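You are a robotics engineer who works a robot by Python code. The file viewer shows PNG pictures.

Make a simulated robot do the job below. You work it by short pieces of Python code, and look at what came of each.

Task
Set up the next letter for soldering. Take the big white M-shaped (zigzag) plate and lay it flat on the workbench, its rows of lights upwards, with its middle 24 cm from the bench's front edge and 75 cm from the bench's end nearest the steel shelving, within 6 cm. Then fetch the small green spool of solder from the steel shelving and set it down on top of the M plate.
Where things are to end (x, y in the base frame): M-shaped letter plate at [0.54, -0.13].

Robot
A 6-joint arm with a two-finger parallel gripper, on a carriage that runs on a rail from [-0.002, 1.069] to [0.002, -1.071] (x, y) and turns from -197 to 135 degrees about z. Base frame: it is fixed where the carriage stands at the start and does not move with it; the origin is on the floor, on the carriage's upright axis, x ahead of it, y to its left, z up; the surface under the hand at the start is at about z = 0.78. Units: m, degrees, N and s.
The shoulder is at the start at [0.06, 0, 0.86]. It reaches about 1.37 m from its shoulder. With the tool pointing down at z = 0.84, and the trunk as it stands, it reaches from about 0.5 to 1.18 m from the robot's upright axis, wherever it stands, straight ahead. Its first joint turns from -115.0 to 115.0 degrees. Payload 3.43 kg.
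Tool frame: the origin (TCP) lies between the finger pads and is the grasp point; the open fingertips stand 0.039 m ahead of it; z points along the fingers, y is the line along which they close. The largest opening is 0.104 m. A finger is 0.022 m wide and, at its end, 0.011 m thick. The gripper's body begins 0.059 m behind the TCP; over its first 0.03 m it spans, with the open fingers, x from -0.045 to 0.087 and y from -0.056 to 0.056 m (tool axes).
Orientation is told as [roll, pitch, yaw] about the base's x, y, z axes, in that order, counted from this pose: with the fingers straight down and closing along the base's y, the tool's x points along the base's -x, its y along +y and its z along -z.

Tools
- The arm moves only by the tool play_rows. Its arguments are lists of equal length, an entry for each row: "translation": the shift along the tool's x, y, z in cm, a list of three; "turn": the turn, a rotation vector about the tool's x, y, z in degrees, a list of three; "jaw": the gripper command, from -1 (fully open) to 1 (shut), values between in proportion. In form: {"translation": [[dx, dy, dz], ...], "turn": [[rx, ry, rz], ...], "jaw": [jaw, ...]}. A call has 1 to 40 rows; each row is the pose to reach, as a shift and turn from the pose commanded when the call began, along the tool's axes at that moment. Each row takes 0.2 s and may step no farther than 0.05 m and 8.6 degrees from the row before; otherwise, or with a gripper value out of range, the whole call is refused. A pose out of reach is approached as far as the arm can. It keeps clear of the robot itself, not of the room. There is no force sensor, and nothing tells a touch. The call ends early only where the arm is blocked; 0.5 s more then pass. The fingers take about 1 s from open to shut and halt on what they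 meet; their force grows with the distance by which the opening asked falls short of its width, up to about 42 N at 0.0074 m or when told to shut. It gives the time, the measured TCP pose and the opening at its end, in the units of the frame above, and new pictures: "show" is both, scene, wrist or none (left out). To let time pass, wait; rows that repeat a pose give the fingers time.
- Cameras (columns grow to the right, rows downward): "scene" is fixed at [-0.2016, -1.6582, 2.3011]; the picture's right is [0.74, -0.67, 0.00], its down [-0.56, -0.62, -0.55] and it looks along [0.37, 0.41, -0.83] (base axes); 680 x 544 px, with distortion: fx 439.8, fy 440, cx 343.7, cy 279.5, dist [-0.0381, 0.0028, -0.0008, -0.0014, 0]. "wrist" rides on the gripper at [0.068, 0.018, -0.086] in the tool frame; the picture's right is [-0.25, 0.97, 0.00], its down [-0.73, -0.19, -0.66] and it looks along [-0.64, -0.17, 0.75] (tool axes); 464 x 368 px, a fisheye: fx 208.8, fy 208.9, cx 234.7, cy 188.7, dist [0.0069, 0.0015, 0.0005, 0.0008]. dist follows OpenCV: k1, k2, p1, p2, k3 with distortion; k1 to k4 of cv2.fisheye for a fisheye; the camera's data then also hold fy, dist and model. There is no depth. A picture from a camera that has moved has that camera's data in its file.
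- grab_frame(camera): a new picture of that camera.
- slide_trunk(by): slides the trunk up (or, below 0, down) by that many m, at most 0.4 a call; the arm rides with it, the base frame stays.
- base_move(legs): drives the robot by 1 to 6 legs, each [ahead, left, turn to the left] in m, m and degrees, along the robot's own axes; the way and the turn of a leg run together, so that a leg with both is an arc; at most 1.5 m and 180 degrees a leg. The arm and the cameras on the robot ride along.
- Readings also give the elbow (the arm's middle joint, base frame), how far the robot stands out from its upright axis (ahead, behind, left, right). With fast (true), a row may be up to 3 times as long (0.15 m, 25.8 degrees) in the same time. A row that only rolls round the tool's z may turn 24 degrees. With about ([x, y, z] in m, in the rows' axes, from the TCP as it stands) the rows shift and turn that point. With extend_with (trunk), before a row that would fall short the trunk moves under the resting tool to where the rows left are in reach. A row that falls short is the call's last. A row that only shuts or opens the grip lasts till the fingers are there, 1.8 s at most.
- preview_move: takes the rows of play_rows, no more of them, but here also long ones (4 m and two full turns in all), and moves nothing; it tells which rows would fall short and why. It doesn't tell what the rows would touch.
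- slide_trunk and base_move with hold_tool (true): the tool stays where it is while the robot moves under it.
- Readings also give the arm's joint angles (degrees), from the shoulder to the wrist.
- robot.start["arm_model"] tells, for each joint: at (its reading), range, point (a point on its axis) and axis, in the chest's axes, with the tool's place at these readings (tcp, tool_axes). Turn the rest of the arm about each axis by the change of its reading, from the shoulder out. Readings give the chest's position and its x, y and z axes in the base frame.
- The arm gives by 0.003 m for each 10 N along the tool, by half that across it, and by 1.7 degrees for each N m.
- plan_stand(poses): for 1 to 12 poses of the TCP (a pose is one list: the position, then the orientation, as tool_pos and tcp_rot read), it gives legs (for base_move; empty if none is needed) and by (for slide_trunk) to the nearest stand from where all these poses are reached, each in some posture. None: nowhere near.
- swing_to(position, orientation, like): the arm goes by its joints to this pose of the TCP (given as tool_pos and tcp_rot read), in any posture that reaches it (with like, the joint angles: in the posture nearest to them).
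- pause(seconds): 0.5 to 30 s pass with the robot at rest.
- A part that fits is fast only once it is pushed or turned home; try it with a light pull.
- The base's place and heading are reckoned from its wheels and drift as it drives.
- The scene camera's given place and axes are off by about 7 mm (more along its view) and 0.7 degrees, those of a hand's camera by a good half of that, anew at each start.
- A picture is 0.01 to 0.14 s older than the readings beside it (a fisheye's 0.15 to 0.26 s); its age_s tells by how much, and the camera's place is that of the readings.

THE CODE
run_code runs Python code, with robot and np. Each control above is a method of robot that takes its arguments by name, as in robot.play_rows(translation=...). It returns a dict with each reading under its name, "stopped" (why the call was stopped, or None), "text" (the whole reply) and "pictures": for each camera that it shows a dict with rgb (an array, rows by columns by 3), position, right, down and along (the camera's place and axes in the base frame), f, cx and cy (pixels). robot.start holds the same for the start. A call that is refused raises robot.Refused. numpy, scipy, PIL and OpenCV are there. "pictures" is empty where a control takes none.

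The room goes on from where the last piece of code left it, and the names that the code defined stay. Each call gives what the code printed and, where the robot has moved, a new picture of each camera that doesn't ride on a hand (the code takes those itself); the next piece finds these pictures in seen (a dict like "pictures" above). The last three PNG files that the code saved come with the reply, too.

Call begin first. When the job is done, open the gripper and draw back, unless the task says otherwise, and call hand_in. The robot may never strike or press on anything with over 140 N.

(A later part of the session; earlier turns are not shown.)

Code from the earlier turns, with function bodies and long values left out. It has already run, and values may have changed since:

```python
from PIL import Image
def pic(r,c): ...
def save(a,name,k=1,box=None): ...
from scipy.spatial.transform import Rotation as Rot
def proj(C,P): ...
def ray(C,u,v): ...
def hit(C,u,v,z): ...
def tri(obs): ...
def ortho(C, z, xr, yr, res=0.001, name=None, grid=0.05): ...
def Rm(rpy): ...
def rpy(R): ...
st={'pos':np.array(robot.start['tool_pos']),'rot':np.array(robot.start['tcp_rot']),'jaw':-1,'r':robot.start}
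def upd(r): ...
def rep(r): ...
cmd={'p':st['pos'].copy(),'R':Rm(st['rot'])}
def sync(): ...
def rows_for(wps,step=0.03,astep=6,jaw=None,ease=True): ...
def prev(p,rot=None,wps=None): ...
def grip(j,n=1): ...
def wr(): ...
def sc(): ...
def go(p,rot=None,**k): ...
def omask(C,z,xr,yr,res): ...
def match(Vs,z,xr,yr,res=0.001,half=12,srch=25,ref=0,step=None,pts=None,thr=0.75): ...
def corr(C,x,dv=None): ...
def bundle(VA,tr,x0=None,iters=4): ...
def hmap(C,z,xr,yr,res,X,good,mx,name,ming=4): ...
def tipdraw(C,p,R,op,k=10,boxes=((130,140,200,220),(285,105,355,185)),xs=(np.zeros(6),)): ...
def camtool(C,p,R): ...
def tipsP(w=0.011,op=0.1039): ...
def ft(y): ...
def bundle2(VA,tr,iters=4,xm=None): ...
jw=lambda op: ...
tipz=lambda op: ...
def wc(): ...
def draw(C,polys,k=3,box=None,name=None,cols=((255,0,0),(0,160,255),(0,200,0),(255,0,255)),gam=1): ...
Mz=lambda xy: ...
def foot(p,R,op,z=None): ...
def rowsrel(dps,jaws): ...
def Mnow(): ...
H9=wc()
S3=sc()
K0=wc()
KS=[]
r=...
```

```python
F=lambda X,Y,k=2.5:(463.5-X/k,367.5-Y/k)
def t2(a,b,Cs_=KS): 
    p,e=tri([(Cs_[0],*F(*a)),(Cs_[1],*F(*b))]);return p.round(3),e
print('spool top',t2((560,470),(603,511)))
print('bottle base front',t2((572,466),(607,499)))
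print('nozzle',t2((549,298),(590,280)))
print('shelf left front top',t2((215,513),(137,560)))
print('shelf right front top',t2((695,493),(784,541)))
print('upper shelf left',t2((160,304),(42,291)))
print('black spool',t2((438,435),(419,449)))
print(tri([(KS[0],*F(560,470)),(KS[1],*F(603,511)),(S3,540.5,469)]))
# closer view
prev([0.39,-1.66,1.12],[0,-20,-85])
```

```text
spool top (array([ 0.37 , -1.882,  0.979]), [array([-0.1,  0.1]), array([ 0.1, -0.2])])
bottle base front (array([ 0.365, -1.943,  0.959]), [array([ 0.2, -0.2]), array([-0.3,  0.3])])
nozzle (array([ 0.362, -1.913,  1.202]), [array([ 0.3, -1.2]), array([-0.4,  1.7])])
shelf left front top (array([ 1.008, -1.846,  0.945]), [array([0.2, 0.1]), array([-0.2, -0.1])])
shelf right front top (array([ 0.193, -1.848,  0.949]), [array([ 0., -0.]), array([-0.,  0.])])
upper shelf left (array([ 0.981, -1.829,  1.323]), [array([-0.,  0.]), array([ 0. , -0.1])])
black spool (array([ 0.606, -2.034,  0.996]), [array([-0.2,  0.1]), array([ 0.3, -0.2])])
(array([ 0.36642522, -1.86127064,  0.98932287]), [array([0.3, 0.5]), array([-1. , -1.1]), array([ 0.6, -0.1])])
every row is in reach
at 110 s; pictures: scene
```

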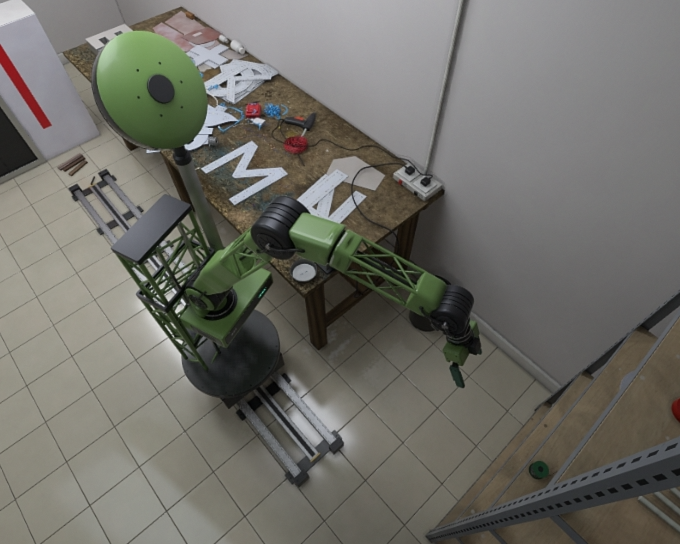

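```python
def rail(dy,turn=0,**k):
    h=np.radians(st['r']['robot x, y, heading'][2]);legs=[]
    if dy: legs.append([float(dy*np.sin(h)),float(dy*np.cos(h)),0])
    if turn: legs.append([0,0,turn])
    r=robot.base_move(legs=legs,**k);upd(r);sync();rep(r);return r
rail(-0.36,hold_tool=True)
K2=[]
for p,ro in [([0.27,-1.72,1.08],[0,-25,-70]),([0.45,-1.72,1.08],[0,-25,-85]),([0.345,-1.79,1.06],[0,-30,-75])]:
    prev(p,ro);go(p,ro,step=0.02);r=robot.pause(seconds=0.7);upd(r);K2.append(wc())
for C,n in zip(K2,'abc'): save((255*(C['rgb'][::-1,::-1]/255.)**0.75),n+'.png',2.5)
```

```text
{'clock': 116.2, 'stopped': None, 'tool_pos': [0.3604, -1.5428, 1.1995], 'tcp_rot': [-0.3, -25.1, -74.6], 'opening': 0.1039, 'joint angles': [-10.1, 11.0, 0.0, 104.1, -10.2, 41.1, 21.8], 'elbow': [0.1131, -1.0804, 1.5478], 'robot x, y, heading': [0.0015, -0.8729, -69.3], 'chest position': [0.0018, -0.8721, 0.8787]}
every row is in reach
{'clock': 119.3, 'stopped': None, 'tool_pos': [0.2706, -1.7225, 1.0786], 'tcp_rot': [0.1, -24.8, -70.2], 'opening': 0.1039, 'joint angles': [3.7, 24.6, 0.0, 98.4, 2.3, 32.2, -4.4], 'elbow': [0.118, -1.2435, 1.4863], 'robot x, y, heading': [0.0015, -0.8729, -69.3], 'chest position': [0.0018, -0.8722, 0.8787]}
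every row is in reach
{'clock': 122.9, 'stopped': None, 'tool_pos': [0.4521, -1.7234, 1.0786], 'tcp_rot': [0.3, -25.1, -85.2], 'opening': 0.1039, 'joint angles': [-10.1, 30.5, 0.0, 87.6, -16.5, 40.1, 36.7], 'elbow': [0.2252, -1.263, 1.4494], 'robot x, y, heading': [0.0015, -0.8729, -69.3], 'chest position': [0.0018, -0.8721, 0.8787]}
every row is in reach
{'clock': 125.8, 'stopped': None, 'tool_pos': [0.3464, -1.7925, 1.0597], 'tcp_rot': [0.4, -29.9, -75.2], 'opening': 0.1039, 'joint angles': [-0.5, 31.3, 0.0, 89.9, -5.9, 29.2, 10.7], 'elbow': [0.1691, -1.2989, 1.4428], 'robot x, y, heading': [0.0015, -0.8729, -69.3], 'chest position': [0.0018, -0.872, 0.8787]}
at 126 s; pictures: scene, a.png, b.png, c.png
```

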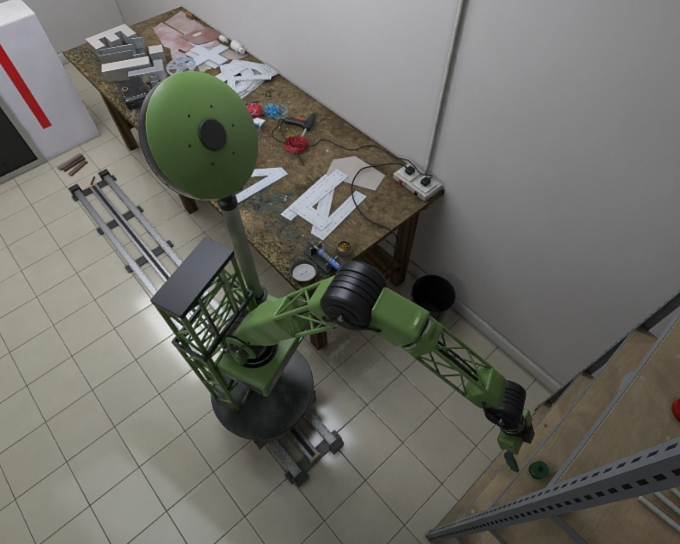

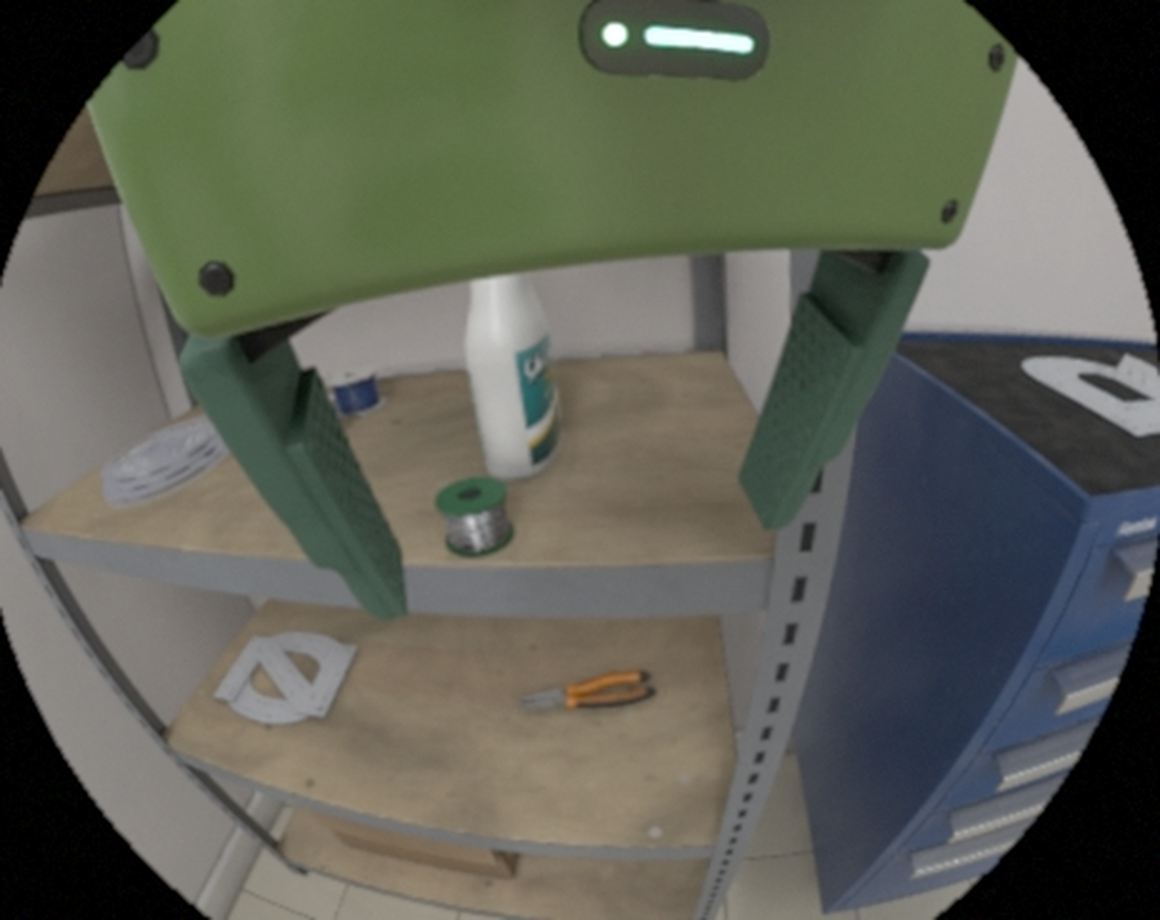

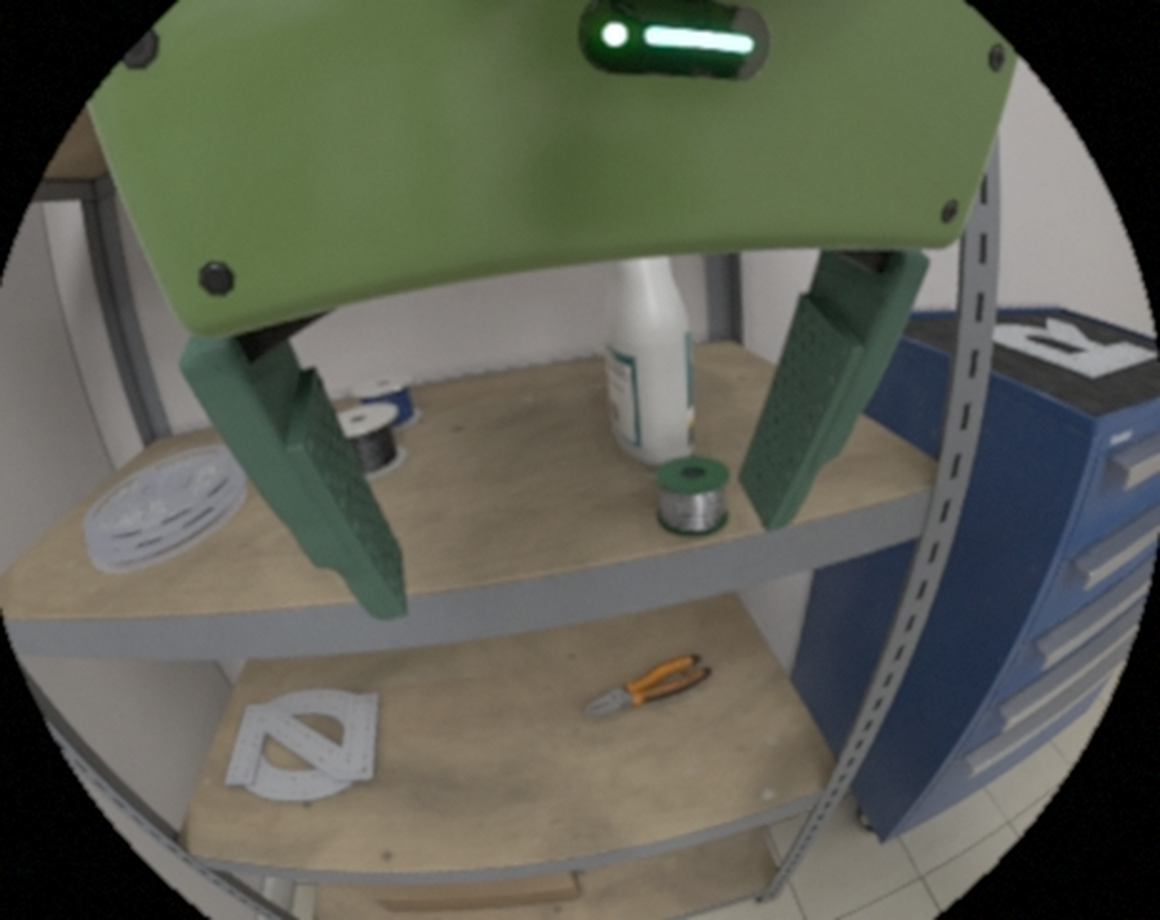

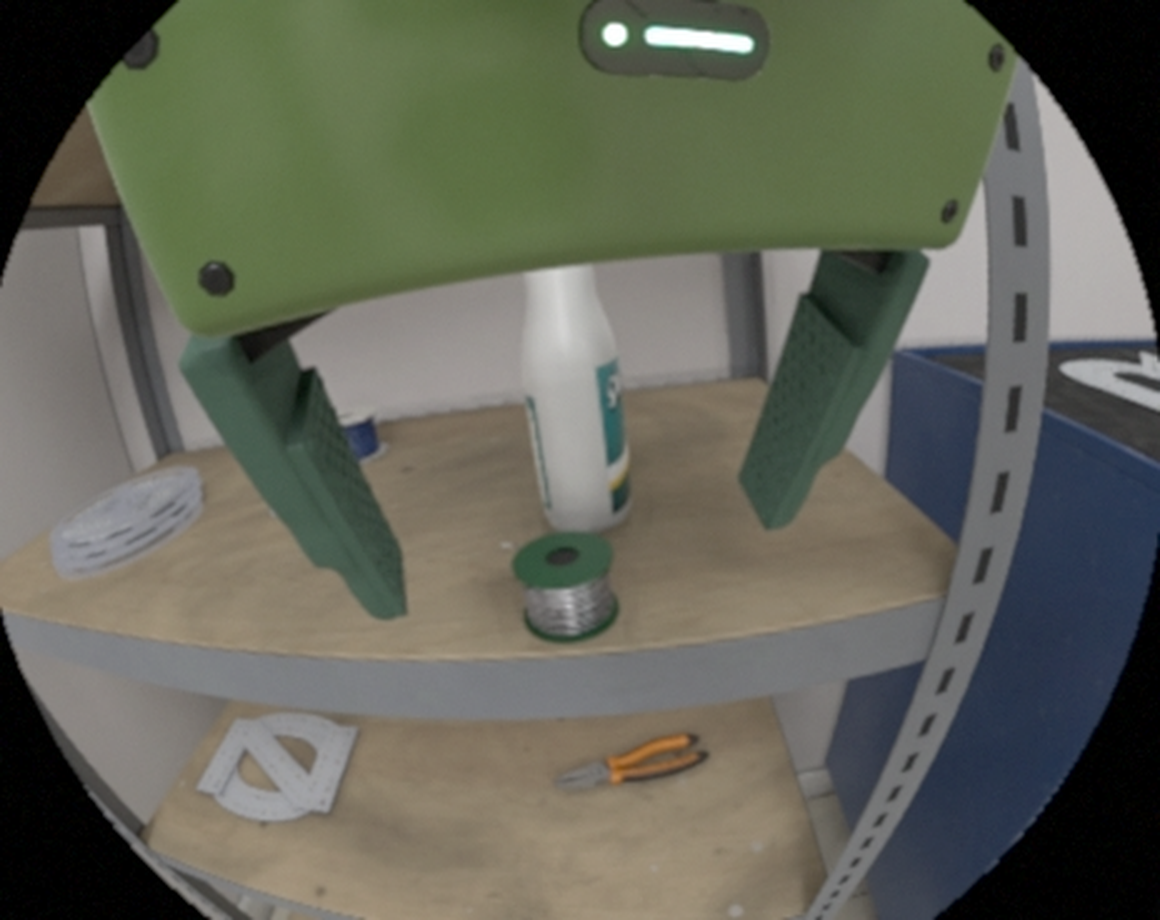

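```python
top,e=tri([(K2[0],*F(470,494)),(K2[1],*F(693,472)),(K2[2],*F(562,556))]);print(top,e)
for C,a,b in ((K2[0],(435,503),(507,487)),(K2[1],(657,478),(729,472)),(K2[2],(513,568),(613,551))):
    print('dia',np.linalg.norm(hit(C,*F(*a),top[2])-hit(C,*F(*b),top[2])))
def circ(c,r,z): a=np.linspace(0,2*np.pi,24,endpoint=False);return np.c_[c[0]+r*np.cos(a),c[1]+r*np.sin(a),np.full(24,z)]
ims=[]
for C in K2:
    u,v=proj(C,top-[0,0,0.015]).astype(int)
    ims.append(draw(C,[circ(top,0.022,top[2]),circ(top,0.022,top[2]-0.032)],k=7,box=(u-35,v-35,u+35,v+35),gam=0.7)[::-1,::-1])
Image.fromarray(np.hstack(ims)).save('a.png')
for C,a in ((K2[0],(515,478)),(K2[1],(660,466)),(K2[2],(580,533))): print('bottle foot',hit(C,*F(*a),0.949).round(3))
print('edge',hit(K2[2],*F(570,652),0.949),hit(K2[2],*F(300,655),0.949),hit(K2[0],*F(570,564),0.949),hit(K2[1],*F(570,572),0.949))
```

```text
[ 0.37058754 -1.88105134  0.98026386] [array([-0.1,  0.6]), array([-0.1, -0.1]), array([ 0.2, -0.6])]
dia 0.04518289078341919
dia 0.04379489650891722
dia 0.04458873762705842
bottle foot [ 0.364 -1.957  0.949]
bottle foot [ 0.371 -1.955  0.949]
bottle foot [ 0.369 -1.958  0.949]
edge [ 0.36937058 -1.85326364  0.949     ] [ 0.50323334 -1.8496455   0.949     ] [ 0.30808487 -1.8507902   0.949     ] [ 0.45349029 -1.84796367  0.949     ]
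at 126 s; pictures: a.png
```

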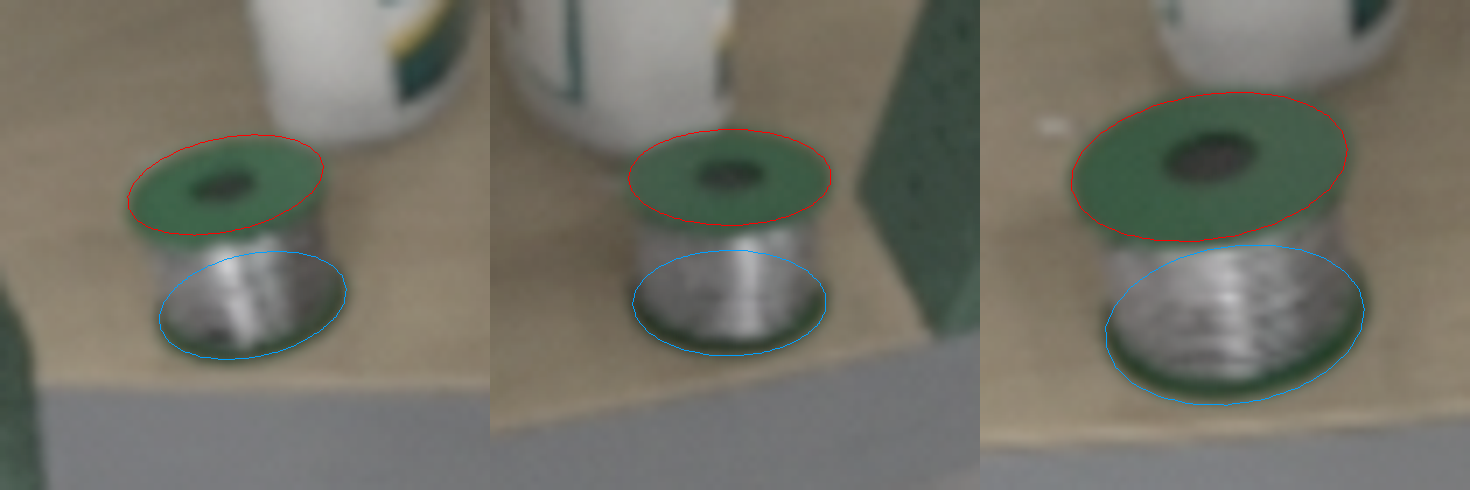

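```python
Rs=Rm([0,-30,-75]);ps=np.array([top[0],top[1],0.967])-0.0205*Rs[:,2];print(ps)
grip(jw(0.070),2)
prev(None,wps=[(ps-0.05*Rs[:,2],Rs),(ps,Rs)])
go(ps-0.045*Rs[:,2],Rs,step=0.01)
r=robot.pause(seconds=0.7);upd(r);rep(r)
K3=wc()
print('hole',hit(K3,*proj(K3,top),top[2]))
im=draw(K3,[circ(top,0.0225,top[2]),circ(top,0.0225,0.947)]+foot(ps,Rs,0.07),k=6,box=(130,60,340,240),gam=0.7)[::-1,::-1]
Image.fromarray(im).save('a.png')
```

```text
[ 0.36793465 -1.8711506   0.98475352]
{'clock': 127.4, 'stopped': None, 'tool_pos': [0.3465, -1.7926, 1.0595], 'tcp_rot': [0.4, -29.9, -75.2], 'opening': 0.0702, 'joint angles': [-0.5, 31.3, 0.0, 89.9, -6.0, 29.2, 10.8], 'elbow': [0.1691, -1.2989, 1.4428], 'robot x, y, heading': [0.0015, -0.8729, -69.3], 'chest position': [0.0018, -0.8721, 0.8787]}
every row is in reach
{'clock': 129.9, 'stopped': None, 'tool_pos': [0.3646, -1.8512, 1.023], 'tcp_rot': [0.4, -29.9, -75.2], 'opening': 0.0702, 'joint angles': [-0.2, 37.2, 0.0, 82.8, -5.5, 30.3, 10.0], 'elbow': [0.1841, -1.3545, 1.4004], 'robot x, y, heading': [0.0015, -0.8729, -69.3], 'chest position': [0.0018, -0.8722, 0.8787]}
{'clock': 130.6, 'stopped': None, 'tool_pos': [0.3645, -1.851, 1.0234], 'tcp_rot': [0.4, -29.9, -75.2], 'opening': 0.0702, 'joint angles': [-0.2, 37.2, 0.0, 82.8, -5.5, 30.3, 10.0], 'elbow': [0.1841, -1.3545, 1.4004], 'robot x, y, heading': [0.0015, -0.8729, -69.3], 'chest position': [0.0018, -0.8721, 0.8787]}
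hole [ 0.37058783 -1.88105554  0.98026386]
at 131 s; pictures: scene, a.png
```

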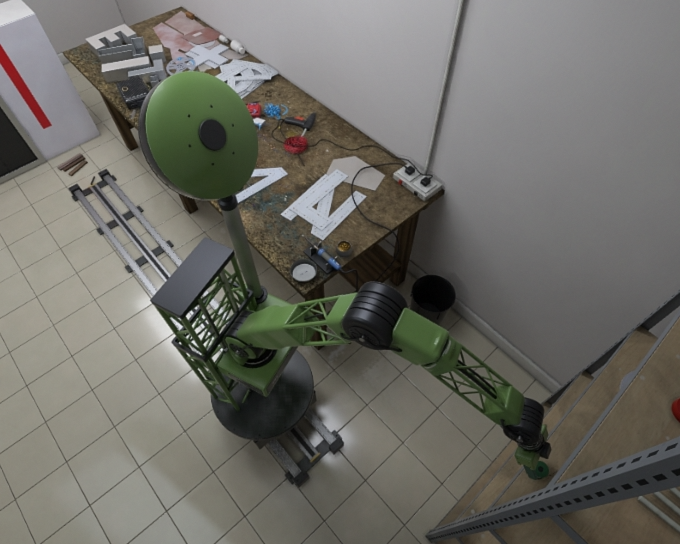

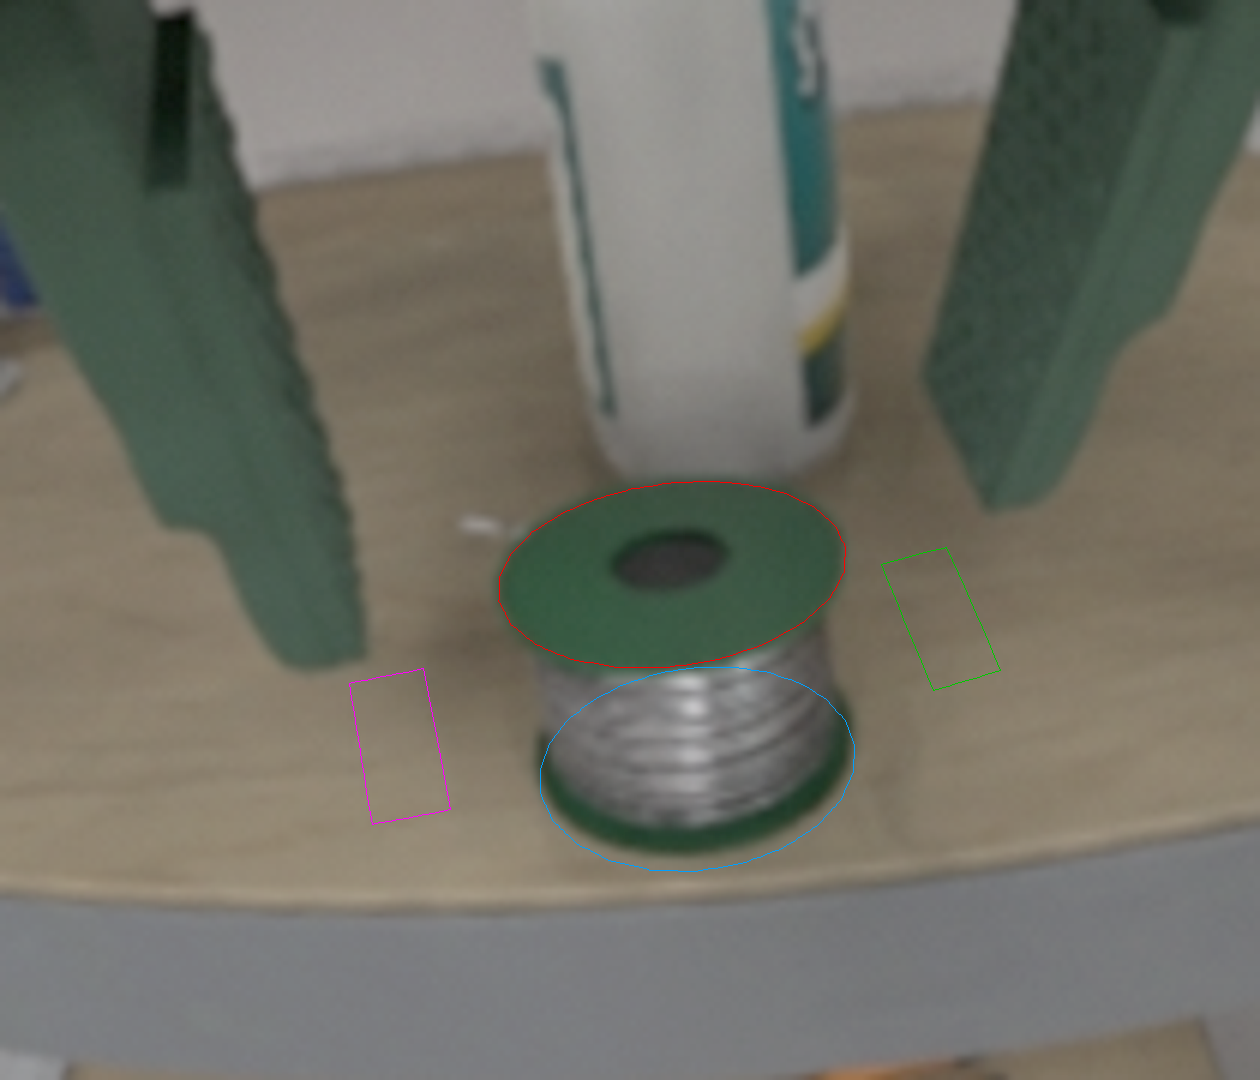

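```python
ps=np.array([top[0],top[1],0.969])-0.0205*Rs[:,2]
grip(jw(0.064),2)
go(ps+[-0.001,0.001,0],Rs,step=0.006)
r=robot.pause(seconds=0.7);upd(r);rep(r);print(st['pos']-ps)
K4=wc()
im=draw(K4,[circ(top,0.0225,top[2]),circ(top,0.0225,0.950)],k=6,box=(130,60,340,240),gam=0.7)[::-1,::-1]
Image.fromarray(im).save('a.png')
```

```text
{'clock': 131.3, 'stopped': None, 'tool_pos': [0.3642, -1.8514, 1.0235], 'tcp_rot': [0.4, -29.9, -75.2], 'opening': 0.0639, 'joint angles': [-0.1, 37.2, 0.0, 82.7, -5.4, 30.3, 10.0], 'elbow': [0.1841, -1.3545, 1.4004], 'robot x, y, heading': [0.0015, -0.8729, -69.3], 'chest position': [0.0018, -0.8721, 0.8787]}
{'clock': 133.8, 'stopped': None, 'tool_pos': [0.3681, -1.8712, 0.9869], 'tcp_rot': [0.4, -29.9, -75.2], 'opening': 0.0639, 'joint angles': [0.1, 40.3, 0.0, 81.5, -5.5, 28.5, 9.9], 'elbow': [0.1926, -1.3789, 1.3753], 'robot x, y, heading': [0.0015, -0.8729, -69.3], 'chest position': [0.0018, -0.872, 0.8787]}
{'clock': 134.5, 'stopped': None, 'tool_pos': [0.3681, -1.8712, 0.9867], 'tcp_rot': [0.4, -29.9, -75.2], 'opening': 0.0639, 'joint angles': [0.1, 40.3, 0.0, 81.5, -5.5, 28.5, 9.9], 'elbow': [0.1926, -1.3789, 1.3753], 'robot x, y, heading': [0.0015, -0.8729, -69.3], 'chest position': [0.0018, -0.8721, 0.8787]}
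[ 1.65350741e-04 -4.94043425e-05 -5.35207776e-05]
at 134 s; pictures: scene, a.png
```

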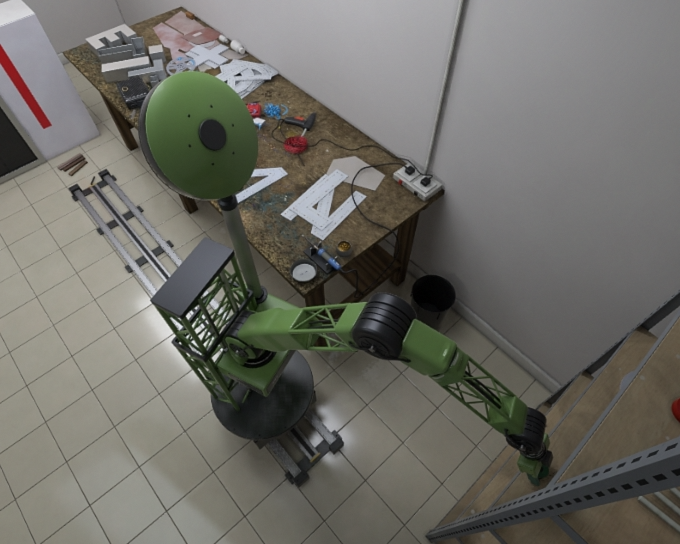

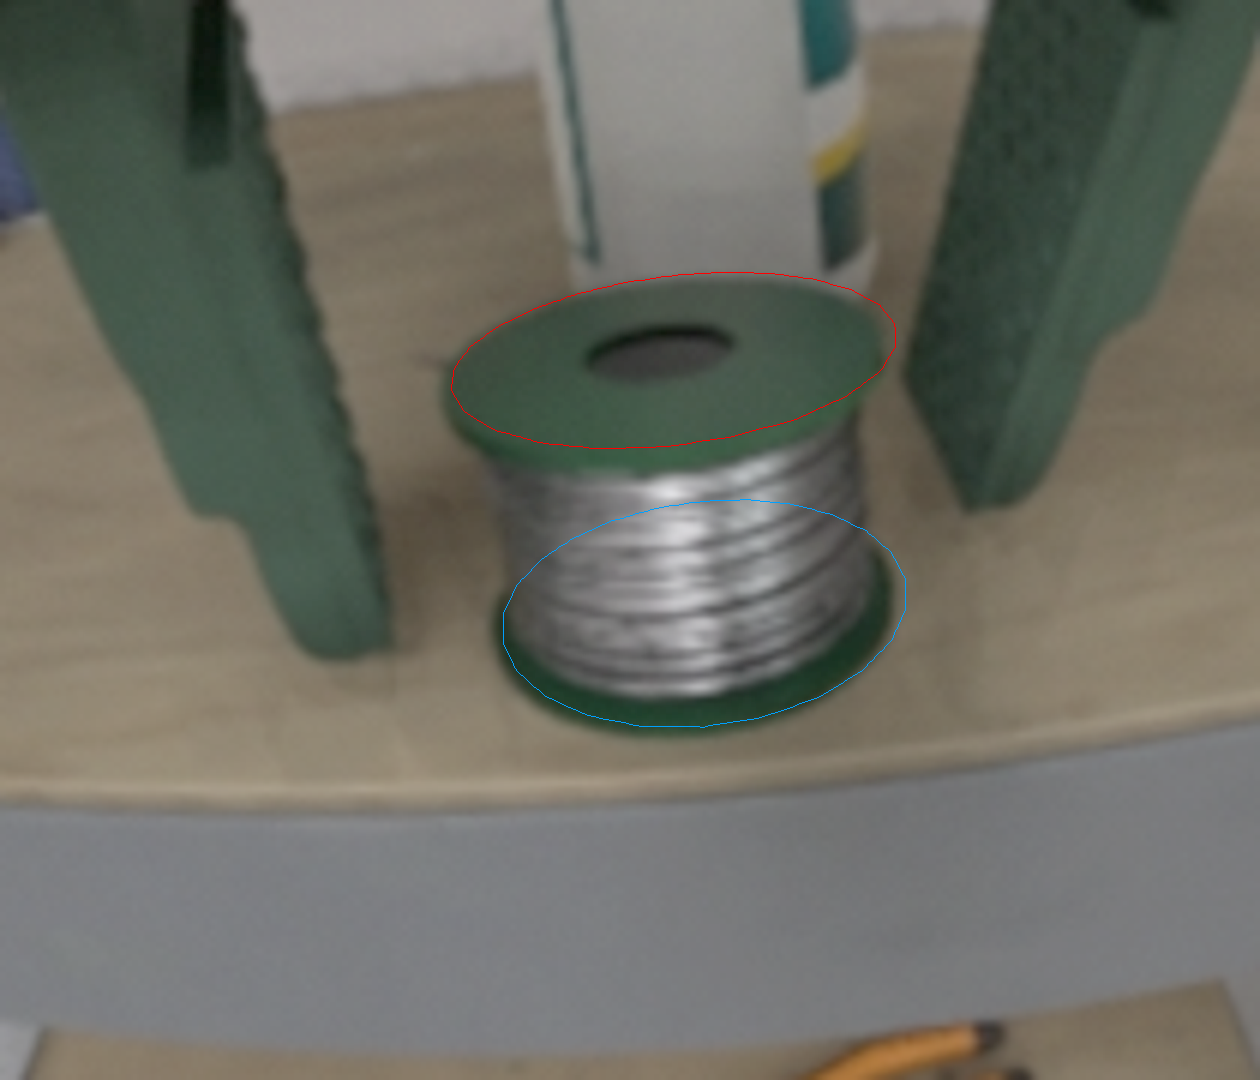

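```python
d=0.001*Rs[:,1]
rowsrel([d,d,d,d,d,d],[jw(0.058),jw(0.052),jw(0.047),jw(0.042),jw(0.036),jw(0.036)])
grip(jw(0.030),2)
r=robot.pause(seconds=0.5);upd(r)
K5=wc();psg=st['pos'].copy();Rsg=Rm(st['rot'])
go(cmd['p']+[0,0.003,0.02],None,step=0.004)
r=robot.pause(seconds=0.7);upd(r);rep(r)
K6=wc()
Image.fromarray(np.hstack([draw(C,[],k=4,box=(140,60,320,240),gam=0.7)[::-1,::-1] for C in(K5,K6)])).save('a.png')
```

```text
{'clock': 136.2, 'stopped': None, 'tool_pos': [0.3697, -1.872, 0.9871], 'tcp_rot': [0.4, -29.9, -75.2], 'opening': 0.0458, 'joint angles': [0.0, 40.3, 0.0, 81.4, -5.6, 28.6, 10.1], 'elbow': [0.1943, -1.38, 1.3757], 'robot x, y, heading': [0.0015, -0.8729, -69.3], 'chest position': [0.0018, -0.8721, 0.8787]}
{'clock': 136.8, 'stopped': None, 'tool_pos': [0.3697, -1.872, 0.9871], 'tcp_rot': [0.4, -29.9, -75.2], 'opening': 0.0458, 'joint angles': [0.0, 40.3, 0.0, 81.4, -5.6, 28.6, 10.1], 'elbow': [0.1943, -1.38, 1.3757], 'robot x, y, heading': [0.0015, -0.8729, -69.3], 'chest position': [0.0018, -0.8721, 0.8787]}
{'clock': 139.2, 'stopped': None, 'tool_pos': [0.3687, -1.8681, 1.0066], 'tcp_rot': [0.4, -29.9, -75.2], 'opening': 0.0458, 'joint angles': [0.0, 39.3, 0.0, 80.7, -5.3, 30.3, 9.8], 'elbow': [0.191, -1.37, 1.3814], 'robot x, y, heading': [0.0015, -0.8729, -69.3], 'chest position': [0.0018, -0.8722, 0.8787]}
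{'clock': 139.9, 'stopped': None, 'tool_pos': [0.3689, -1.8681, 1.0065], 'tcp_rot': [0.4, -29.9, -75.2], 'opening': 0.0458, 'joint angles': [0.0, 39.3, 0.0, 80.7, -5.4, 30.3, 9.8], 'elbow': [0.191, -1.37, 1.3814], 'robot x, y, heading': [0.0015, -0.8729, -69.3], 'chest position': [0.0018, -0.8722, 0.8787]}
at 140 s; pictures: scene, a.png
```

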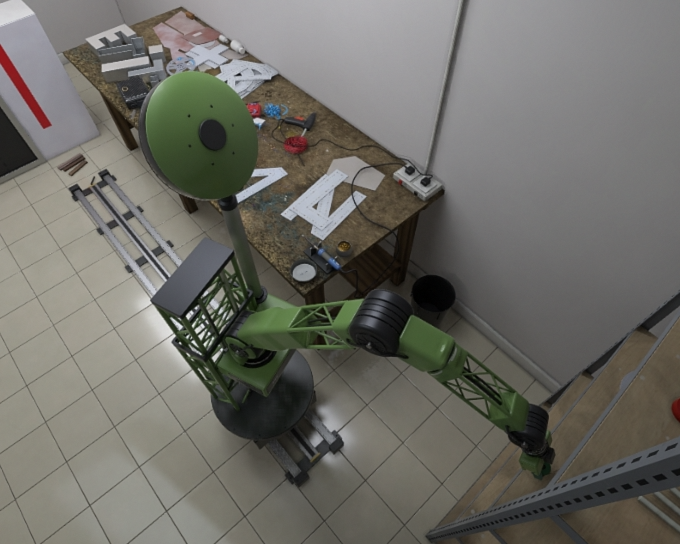

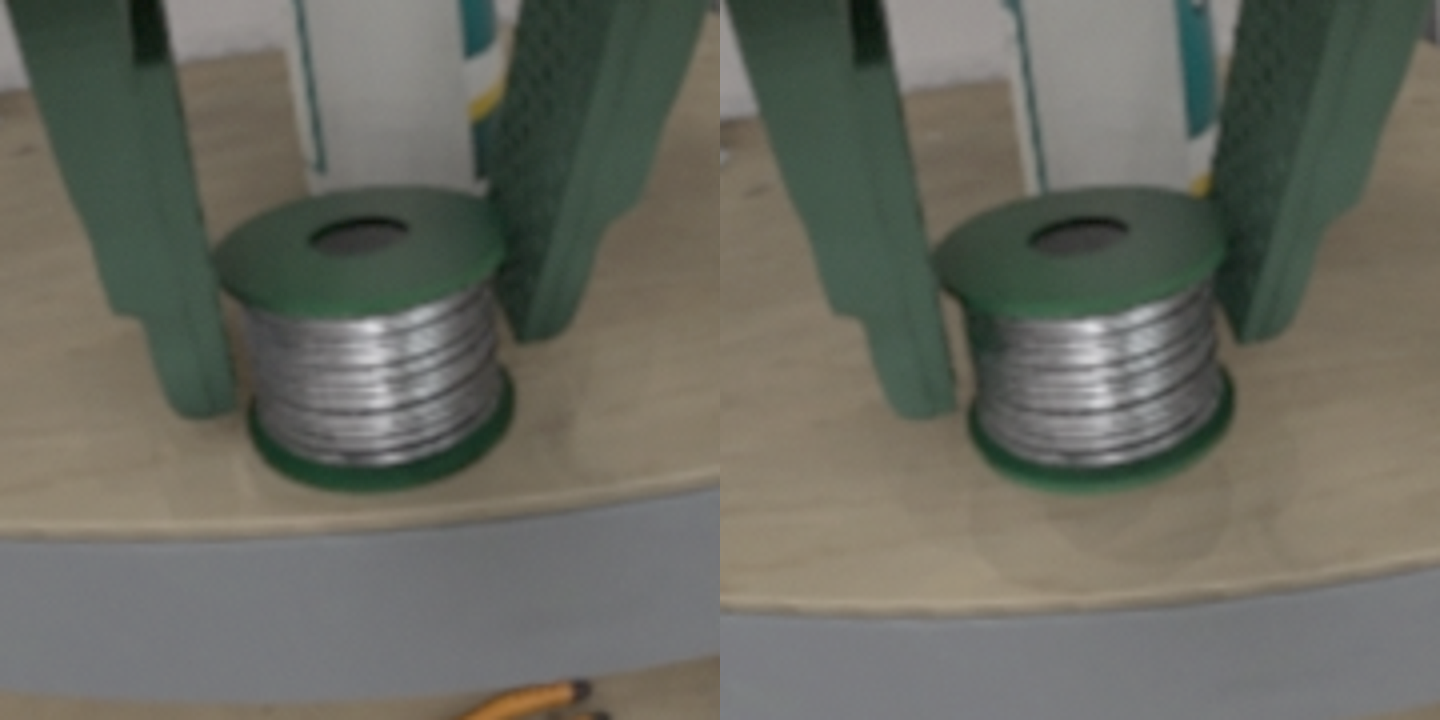

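```python
sp_t=(np.array([top[0]+0.001,top[1],0.9495])-psg)@Rsg   # spool's bottom centre in the tool frame
up_t=Rsg.T@np.array([0,0,1.]);print(sp_t,up_t)
go([0.335,-1.75,1.03],None,step=0.015)
go([0.245,-1.52,1.10],[0.0,-30,-69.3],step=0.025)
K7=wc();save((255*(K7['rgb'][::-1,::-1]/255.)**0.75),'a.png',2)
rail(0.30)
r=rail(0,110)
r=robot.pause(seconds=0.7);upd(r)
K8=wc();save(K8['rgb'][::-1,::-1],'b.png',2.5)
```

```text
[ 0.0107389  -0.00074688  0.03719365] [-0.49848774  0.00605203 -0.86687562]
{'clock': 142.5, 'stopped': None, 'tool_pos': [0.337, -1.7512, 1.0312], 'tcp_rot': [0.4, -29.9, -75.2], 'opening': 0.0458, 'joint angles': [-0.8, 29.3, 0.0, 97.8, -7.9, 23.3, 13.1], 'elbow': [0.1643, -1.2802, 1.4567], 'robot x, y, heading': [0.0015, -0.8729, -69.3], 'chest position': [0.0018, -0.8721, 0.8787]}
{'clock': 145.5, 'stopped': None, 'tool_pos': [0.2484, -1.5209, 1.1], 'tcp_rot': [0.5, -29.9, -69.8], 'opening': 0.0458, 'joint angles': [0.0, 8.6, 0.0, 122.5, 0.4, 18.9, 0.2], 'elbow': [0.075, -1.0674, 1.5532], 'robot x, y, heading': [0.0015, -0.8729, -69.3], 'chest position': [0.0018, -0.8721, 0.8787]}
{'clock': 147.7, 'stopped': None, 'tool_pos': [0.2409, -1.2293, 1.0991], 'tcp_rot': [-0.1, -30.0, -69.6], 'opening': 0.0458, 'joint angles': [-0.1, 8.6, 0.0, 122.6, 0.0, 18.8, 0.0], 'elbow': [0.0734, -0.7772, 1.5536], 'robot x, y, heading': [0.0008, -0.5786, -69.8], 'chest position': [-0.0005, -0.579, 0.8787]}
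{'clock': 152.5, 'stopped': None, 'tool_pos': [0.5463, -0.151, 1.1005], 'tcp_rot': [-0.2, -30.0, 38.2], 'opening': 0.0458, 'joint angles': [-0.1, 8.6, 0.0, 122.6, -0.1, 18.8, 0.1], 'elbow': [0.165, -0.4502, 1.5525], 'robot x, y, heading': [-0.0006, -0.5776, 37.9], 'chest position': [-0.0004, -0.5788, 0.8787]}
at 153 s; pictures: scene, a.png, b.png
```

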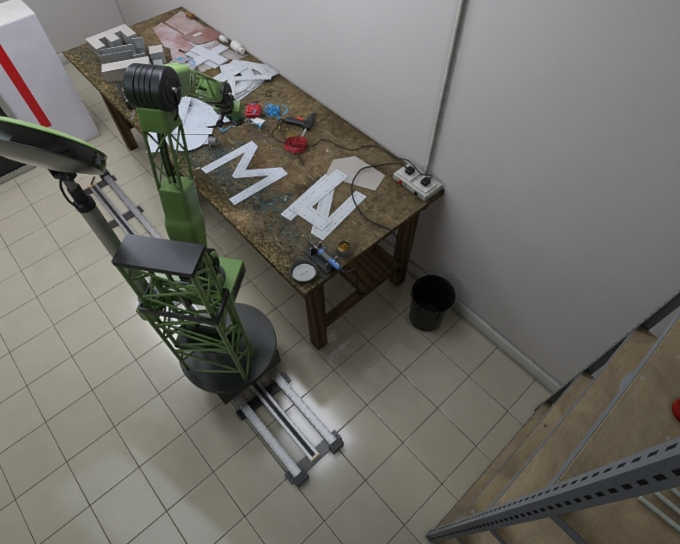

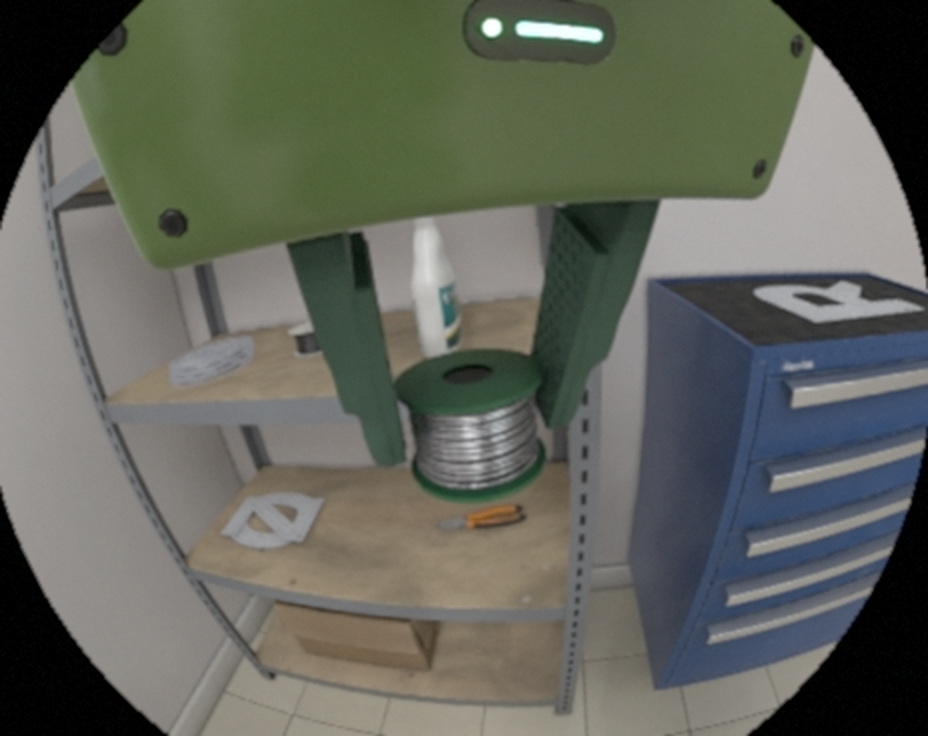

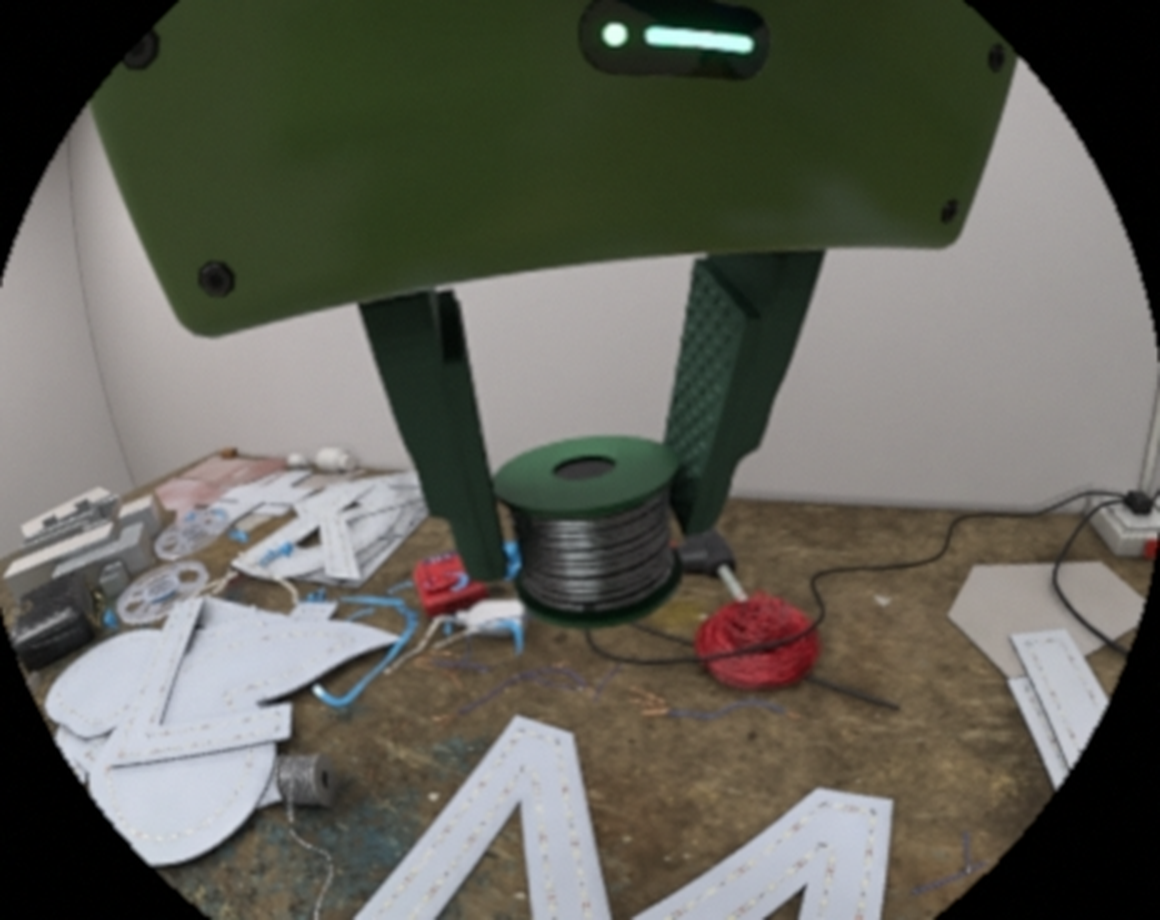

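```python
r=robot.slide_trunk(by=-0.15);upd(r);sync();rep(r)
r=robot.slide_trunk(by=-0.12,hold_tool=True);upd(r);sync();rep(r)
Rq=Rot.from_euler('z',38.2+75.2,degrees=True).as_matrix()@Rsg
tgt=np.array([0.512,-0.133,0.784]);pq=tgt-Rq@sp_t;print(pq,rpy(Rq))
prev(None,wps=[(pq+[0,0,0.06],Rq),(pq,Rq)])
go(pq+[0,0,0.06],Rq,step=0.012)
r=robot.pause(seconds=0.7);upd(r);rep(r)
K9=wc()
Mp=np.array([[0.372,-0.24],[0.37,-0.289],[0.677,-0.29],[0.681,-0.234],[0.541,-0.13],[0.69,-0.029],[0.693,0.029],[0.384,0.028],[0.383,-0.02],[0.612,-0.021],[0.471,-0.119],[0.471,-0.142],[0.604,-0.239]])+[0.002,-0.002]
Mp3=np.c_[Mp,np.full(13,0.784)]
def spool_now(): return st['pos']+Rm(st['rot'])@sp_t
b=spool_now()
Image.fromarray(draw(K9,[Mp3,circ(tgt,0.0225,0.784),circ(b,0.0225,b[2])],k=2.5)[::-1,::-1]).save('a.png')
ortho(K9,0.784,(0.42,0.72),(-0.3,0.05),0.0003,'b.png')
```

```text
{'clock': 155.6, 'stopped': None, 'tool_pos': [0.5471, -0.152, 0.9506], 'tcp_rot': [-0.2, -30.0, 38.2], 'opening': 0.0458, 'joint angles': [-0.1, 8.6, 0.0, 122.6, 0.0, 18.7, -0.1], 'elbow': [0.1634, -0.4497, 1.4054], 'robot x, y, heading': [-0.0006, -0.5776, 37.9], 'chest position': [0.0013, -0.5787, 0.7291]}
{'clock': 157.9, 'stopped': None, 'tool_pos': [0.5467, -0.1523, 0.951], 'tcp_rot': [-0.2, -30.0, 38.2], 'opening': 0.0458, 'joint angles': [-0.1, 3.8, 0.0, 112.2, 0.0, 34.0, -0.1], 'elbow': [0.1184, -0.4843, 1.2947], 'robot x, y, heading': [-0.0006, -0.5776, 37.9], 'chest position': [0.0017, -0.5786, 0.6116]}
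[ 0.50444273 -0.13832702  0.8216    ] [  0.4 -29.9  38.2]
every row is in reach
{'clock': 160.1, 'stopped': None, 'tool_pos': [0.5027, -0.1368, 0.8814], 'tcp_rot': [0.5, -30.0, 38.3], 'opening': 0.0458, 'joint angles': [-4.2, 4.4, 0.0, 121.0, -3.6, 24.7, 6.5], 'elbow': [0.1239, -0.4724, 1.2942], 'robot x, y, heading': [-0.0006, -0.5776, 37.9], 'chest position': [0.0017, -0.5786, 0.6115]}
{'clock': 160.8, 'stopped': None, 'tool_pos': [0.5028, -0.1369, 0.8815], 'tcp_rot': [0.4, -29.9, 38.4], 'opening': 0.0458, 'joint angles': [-4.2, 4.4, 0.0, 120.9, -3.5, 24.8, 6.5], 'elbow': [0.1239, -0.4724, 1.2942], 'robot x, y, heading': [-0.0006, -0.5776, 37.9], 'chest position': [0.0017, -0.5786, 0.6115]}
at 161 s; pictures: scene, a.png, b.png
```

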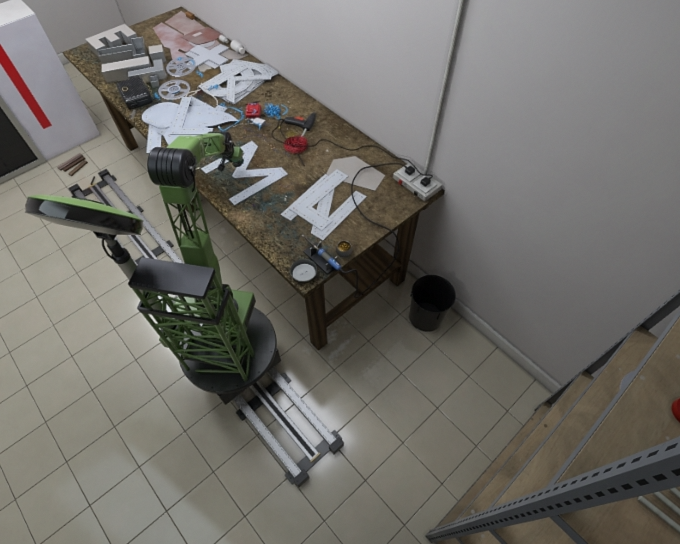

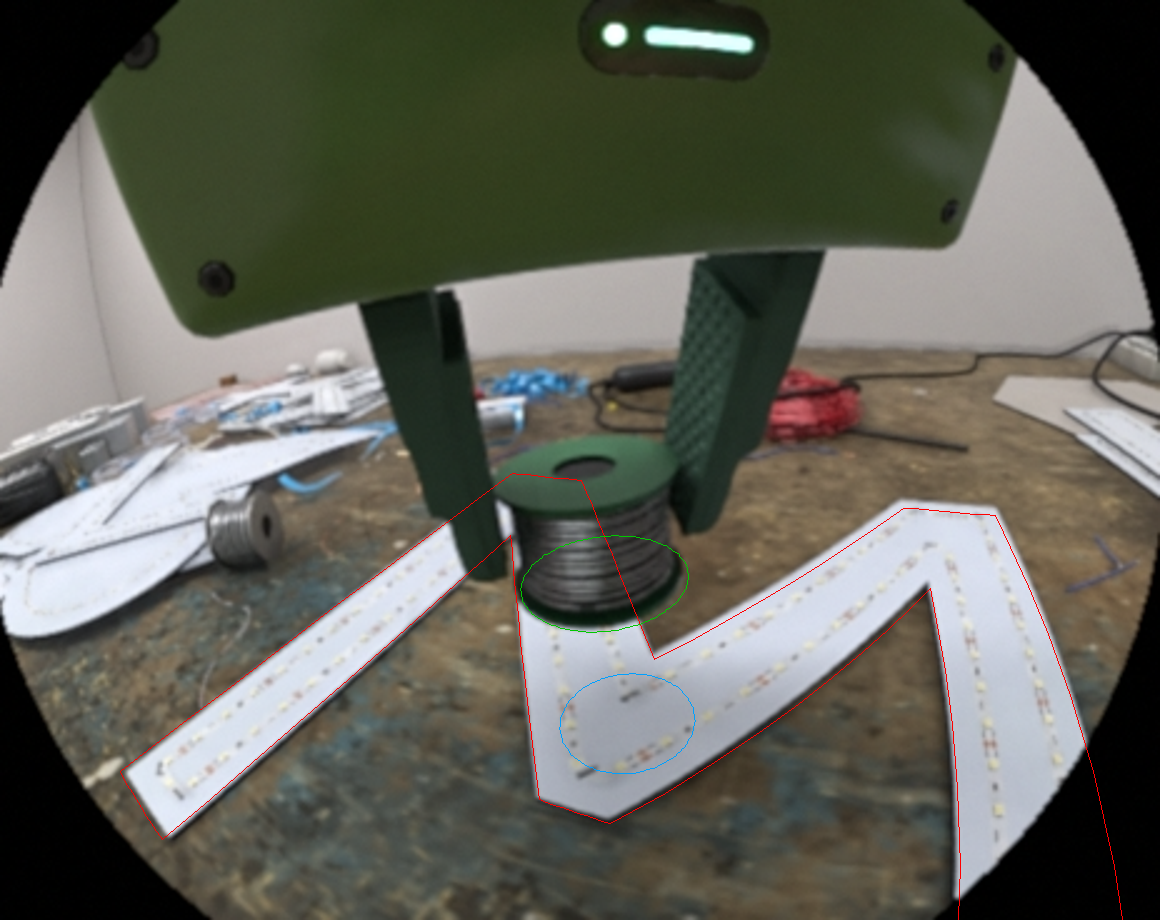

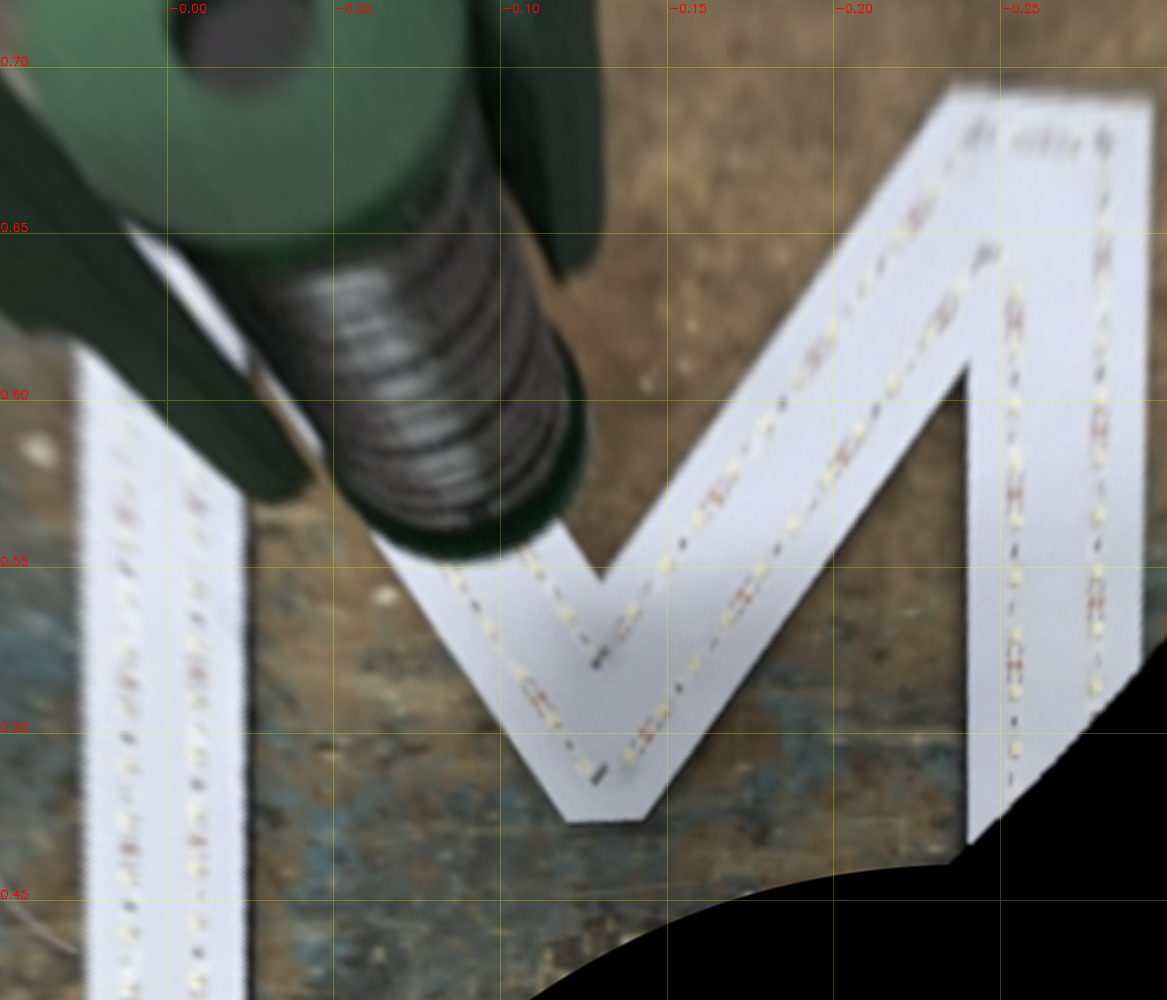

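```python
tgt=np.array([0.5135,-0.1315,0.784]);pq=tgt-Rq@sp_t
go(pq+[0,0,0.008],Rq,step=0.008)
r=robot.pause(seconds=0.6);upd(r);print(spool_now())
KA=wc()
err=spool_now()-tgt;pq[:2]-=err[:2]*0.7
go(pq+[0,0,-0.0003],Rq,step=0.0015)
r=robot.pause(seconds=0.6);upd(r);rep(r);print(spool_now())
KB=wc()
Image.fromarray(np.hstack([draw(C,[],k=4,box=(140,40,320,220),gam=0.8)[::-1,::-1] for C in(KA,KB)])).save('a.png')
```

```text
{'clock': 162.9, 'stopped': None, 'tool_pos': [0.5061, -0.1343, 0.8297], 'tcp_rot': [0.4, -29.9, 38.3], 'opening': 0.0458, 'joint angles': [-4.1, 7.3, 0.0, 124.9, -4.7, 17.9, 7.7], 'elbow': [0.145, -0.4513, 1.2908], 'robot x, y, heading': [-0.0006, -0.5776, 37.9], 'chest position': [0.0017, -0.5786, 0.6115]}
[ 0.51349861 -0.12899551  0.79239931]
{'clock': 165.2, 'stopped': None, 'tool_pos': [0.5046, -0.1373, 0.8227], 'tcp_rot': [0.3, -30.0, 38.5], 'opening': 0.0458, 'joint angles': [-4.1, 7.5, 0.0, 125.6, -5.1, 17.0, 8.0], 'elbow': [0.1471, -0.4514, 1.2872], 'robot x, y, heading': [-0.0006, -0.5776, 37.9], 'chest position': [0.0016, -0.5786, 0.6116]}
{'clock': 165.9, 'stopped': None, 'tool_pos': [0.5046, -0.1373, 0.8227], 'tcp_rot': [0.2, -30.0, 38.5], 'opening': 0.0458, 'joint angles': [-4.1, 7.5, 0.0, 125.6, -5.3, 17.0, 8.1], 'elbow': [0.1471, -0.4514, 1.2872], 'robot x, y, heading': [-0.0006, -0.5776, 37.9], 'chest position': [0.0016, -0.5786, 0.6115]}
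[ 0.5122607  -0.13199485  0.78511784]
at 166 s; pictures: scene, a.png
```

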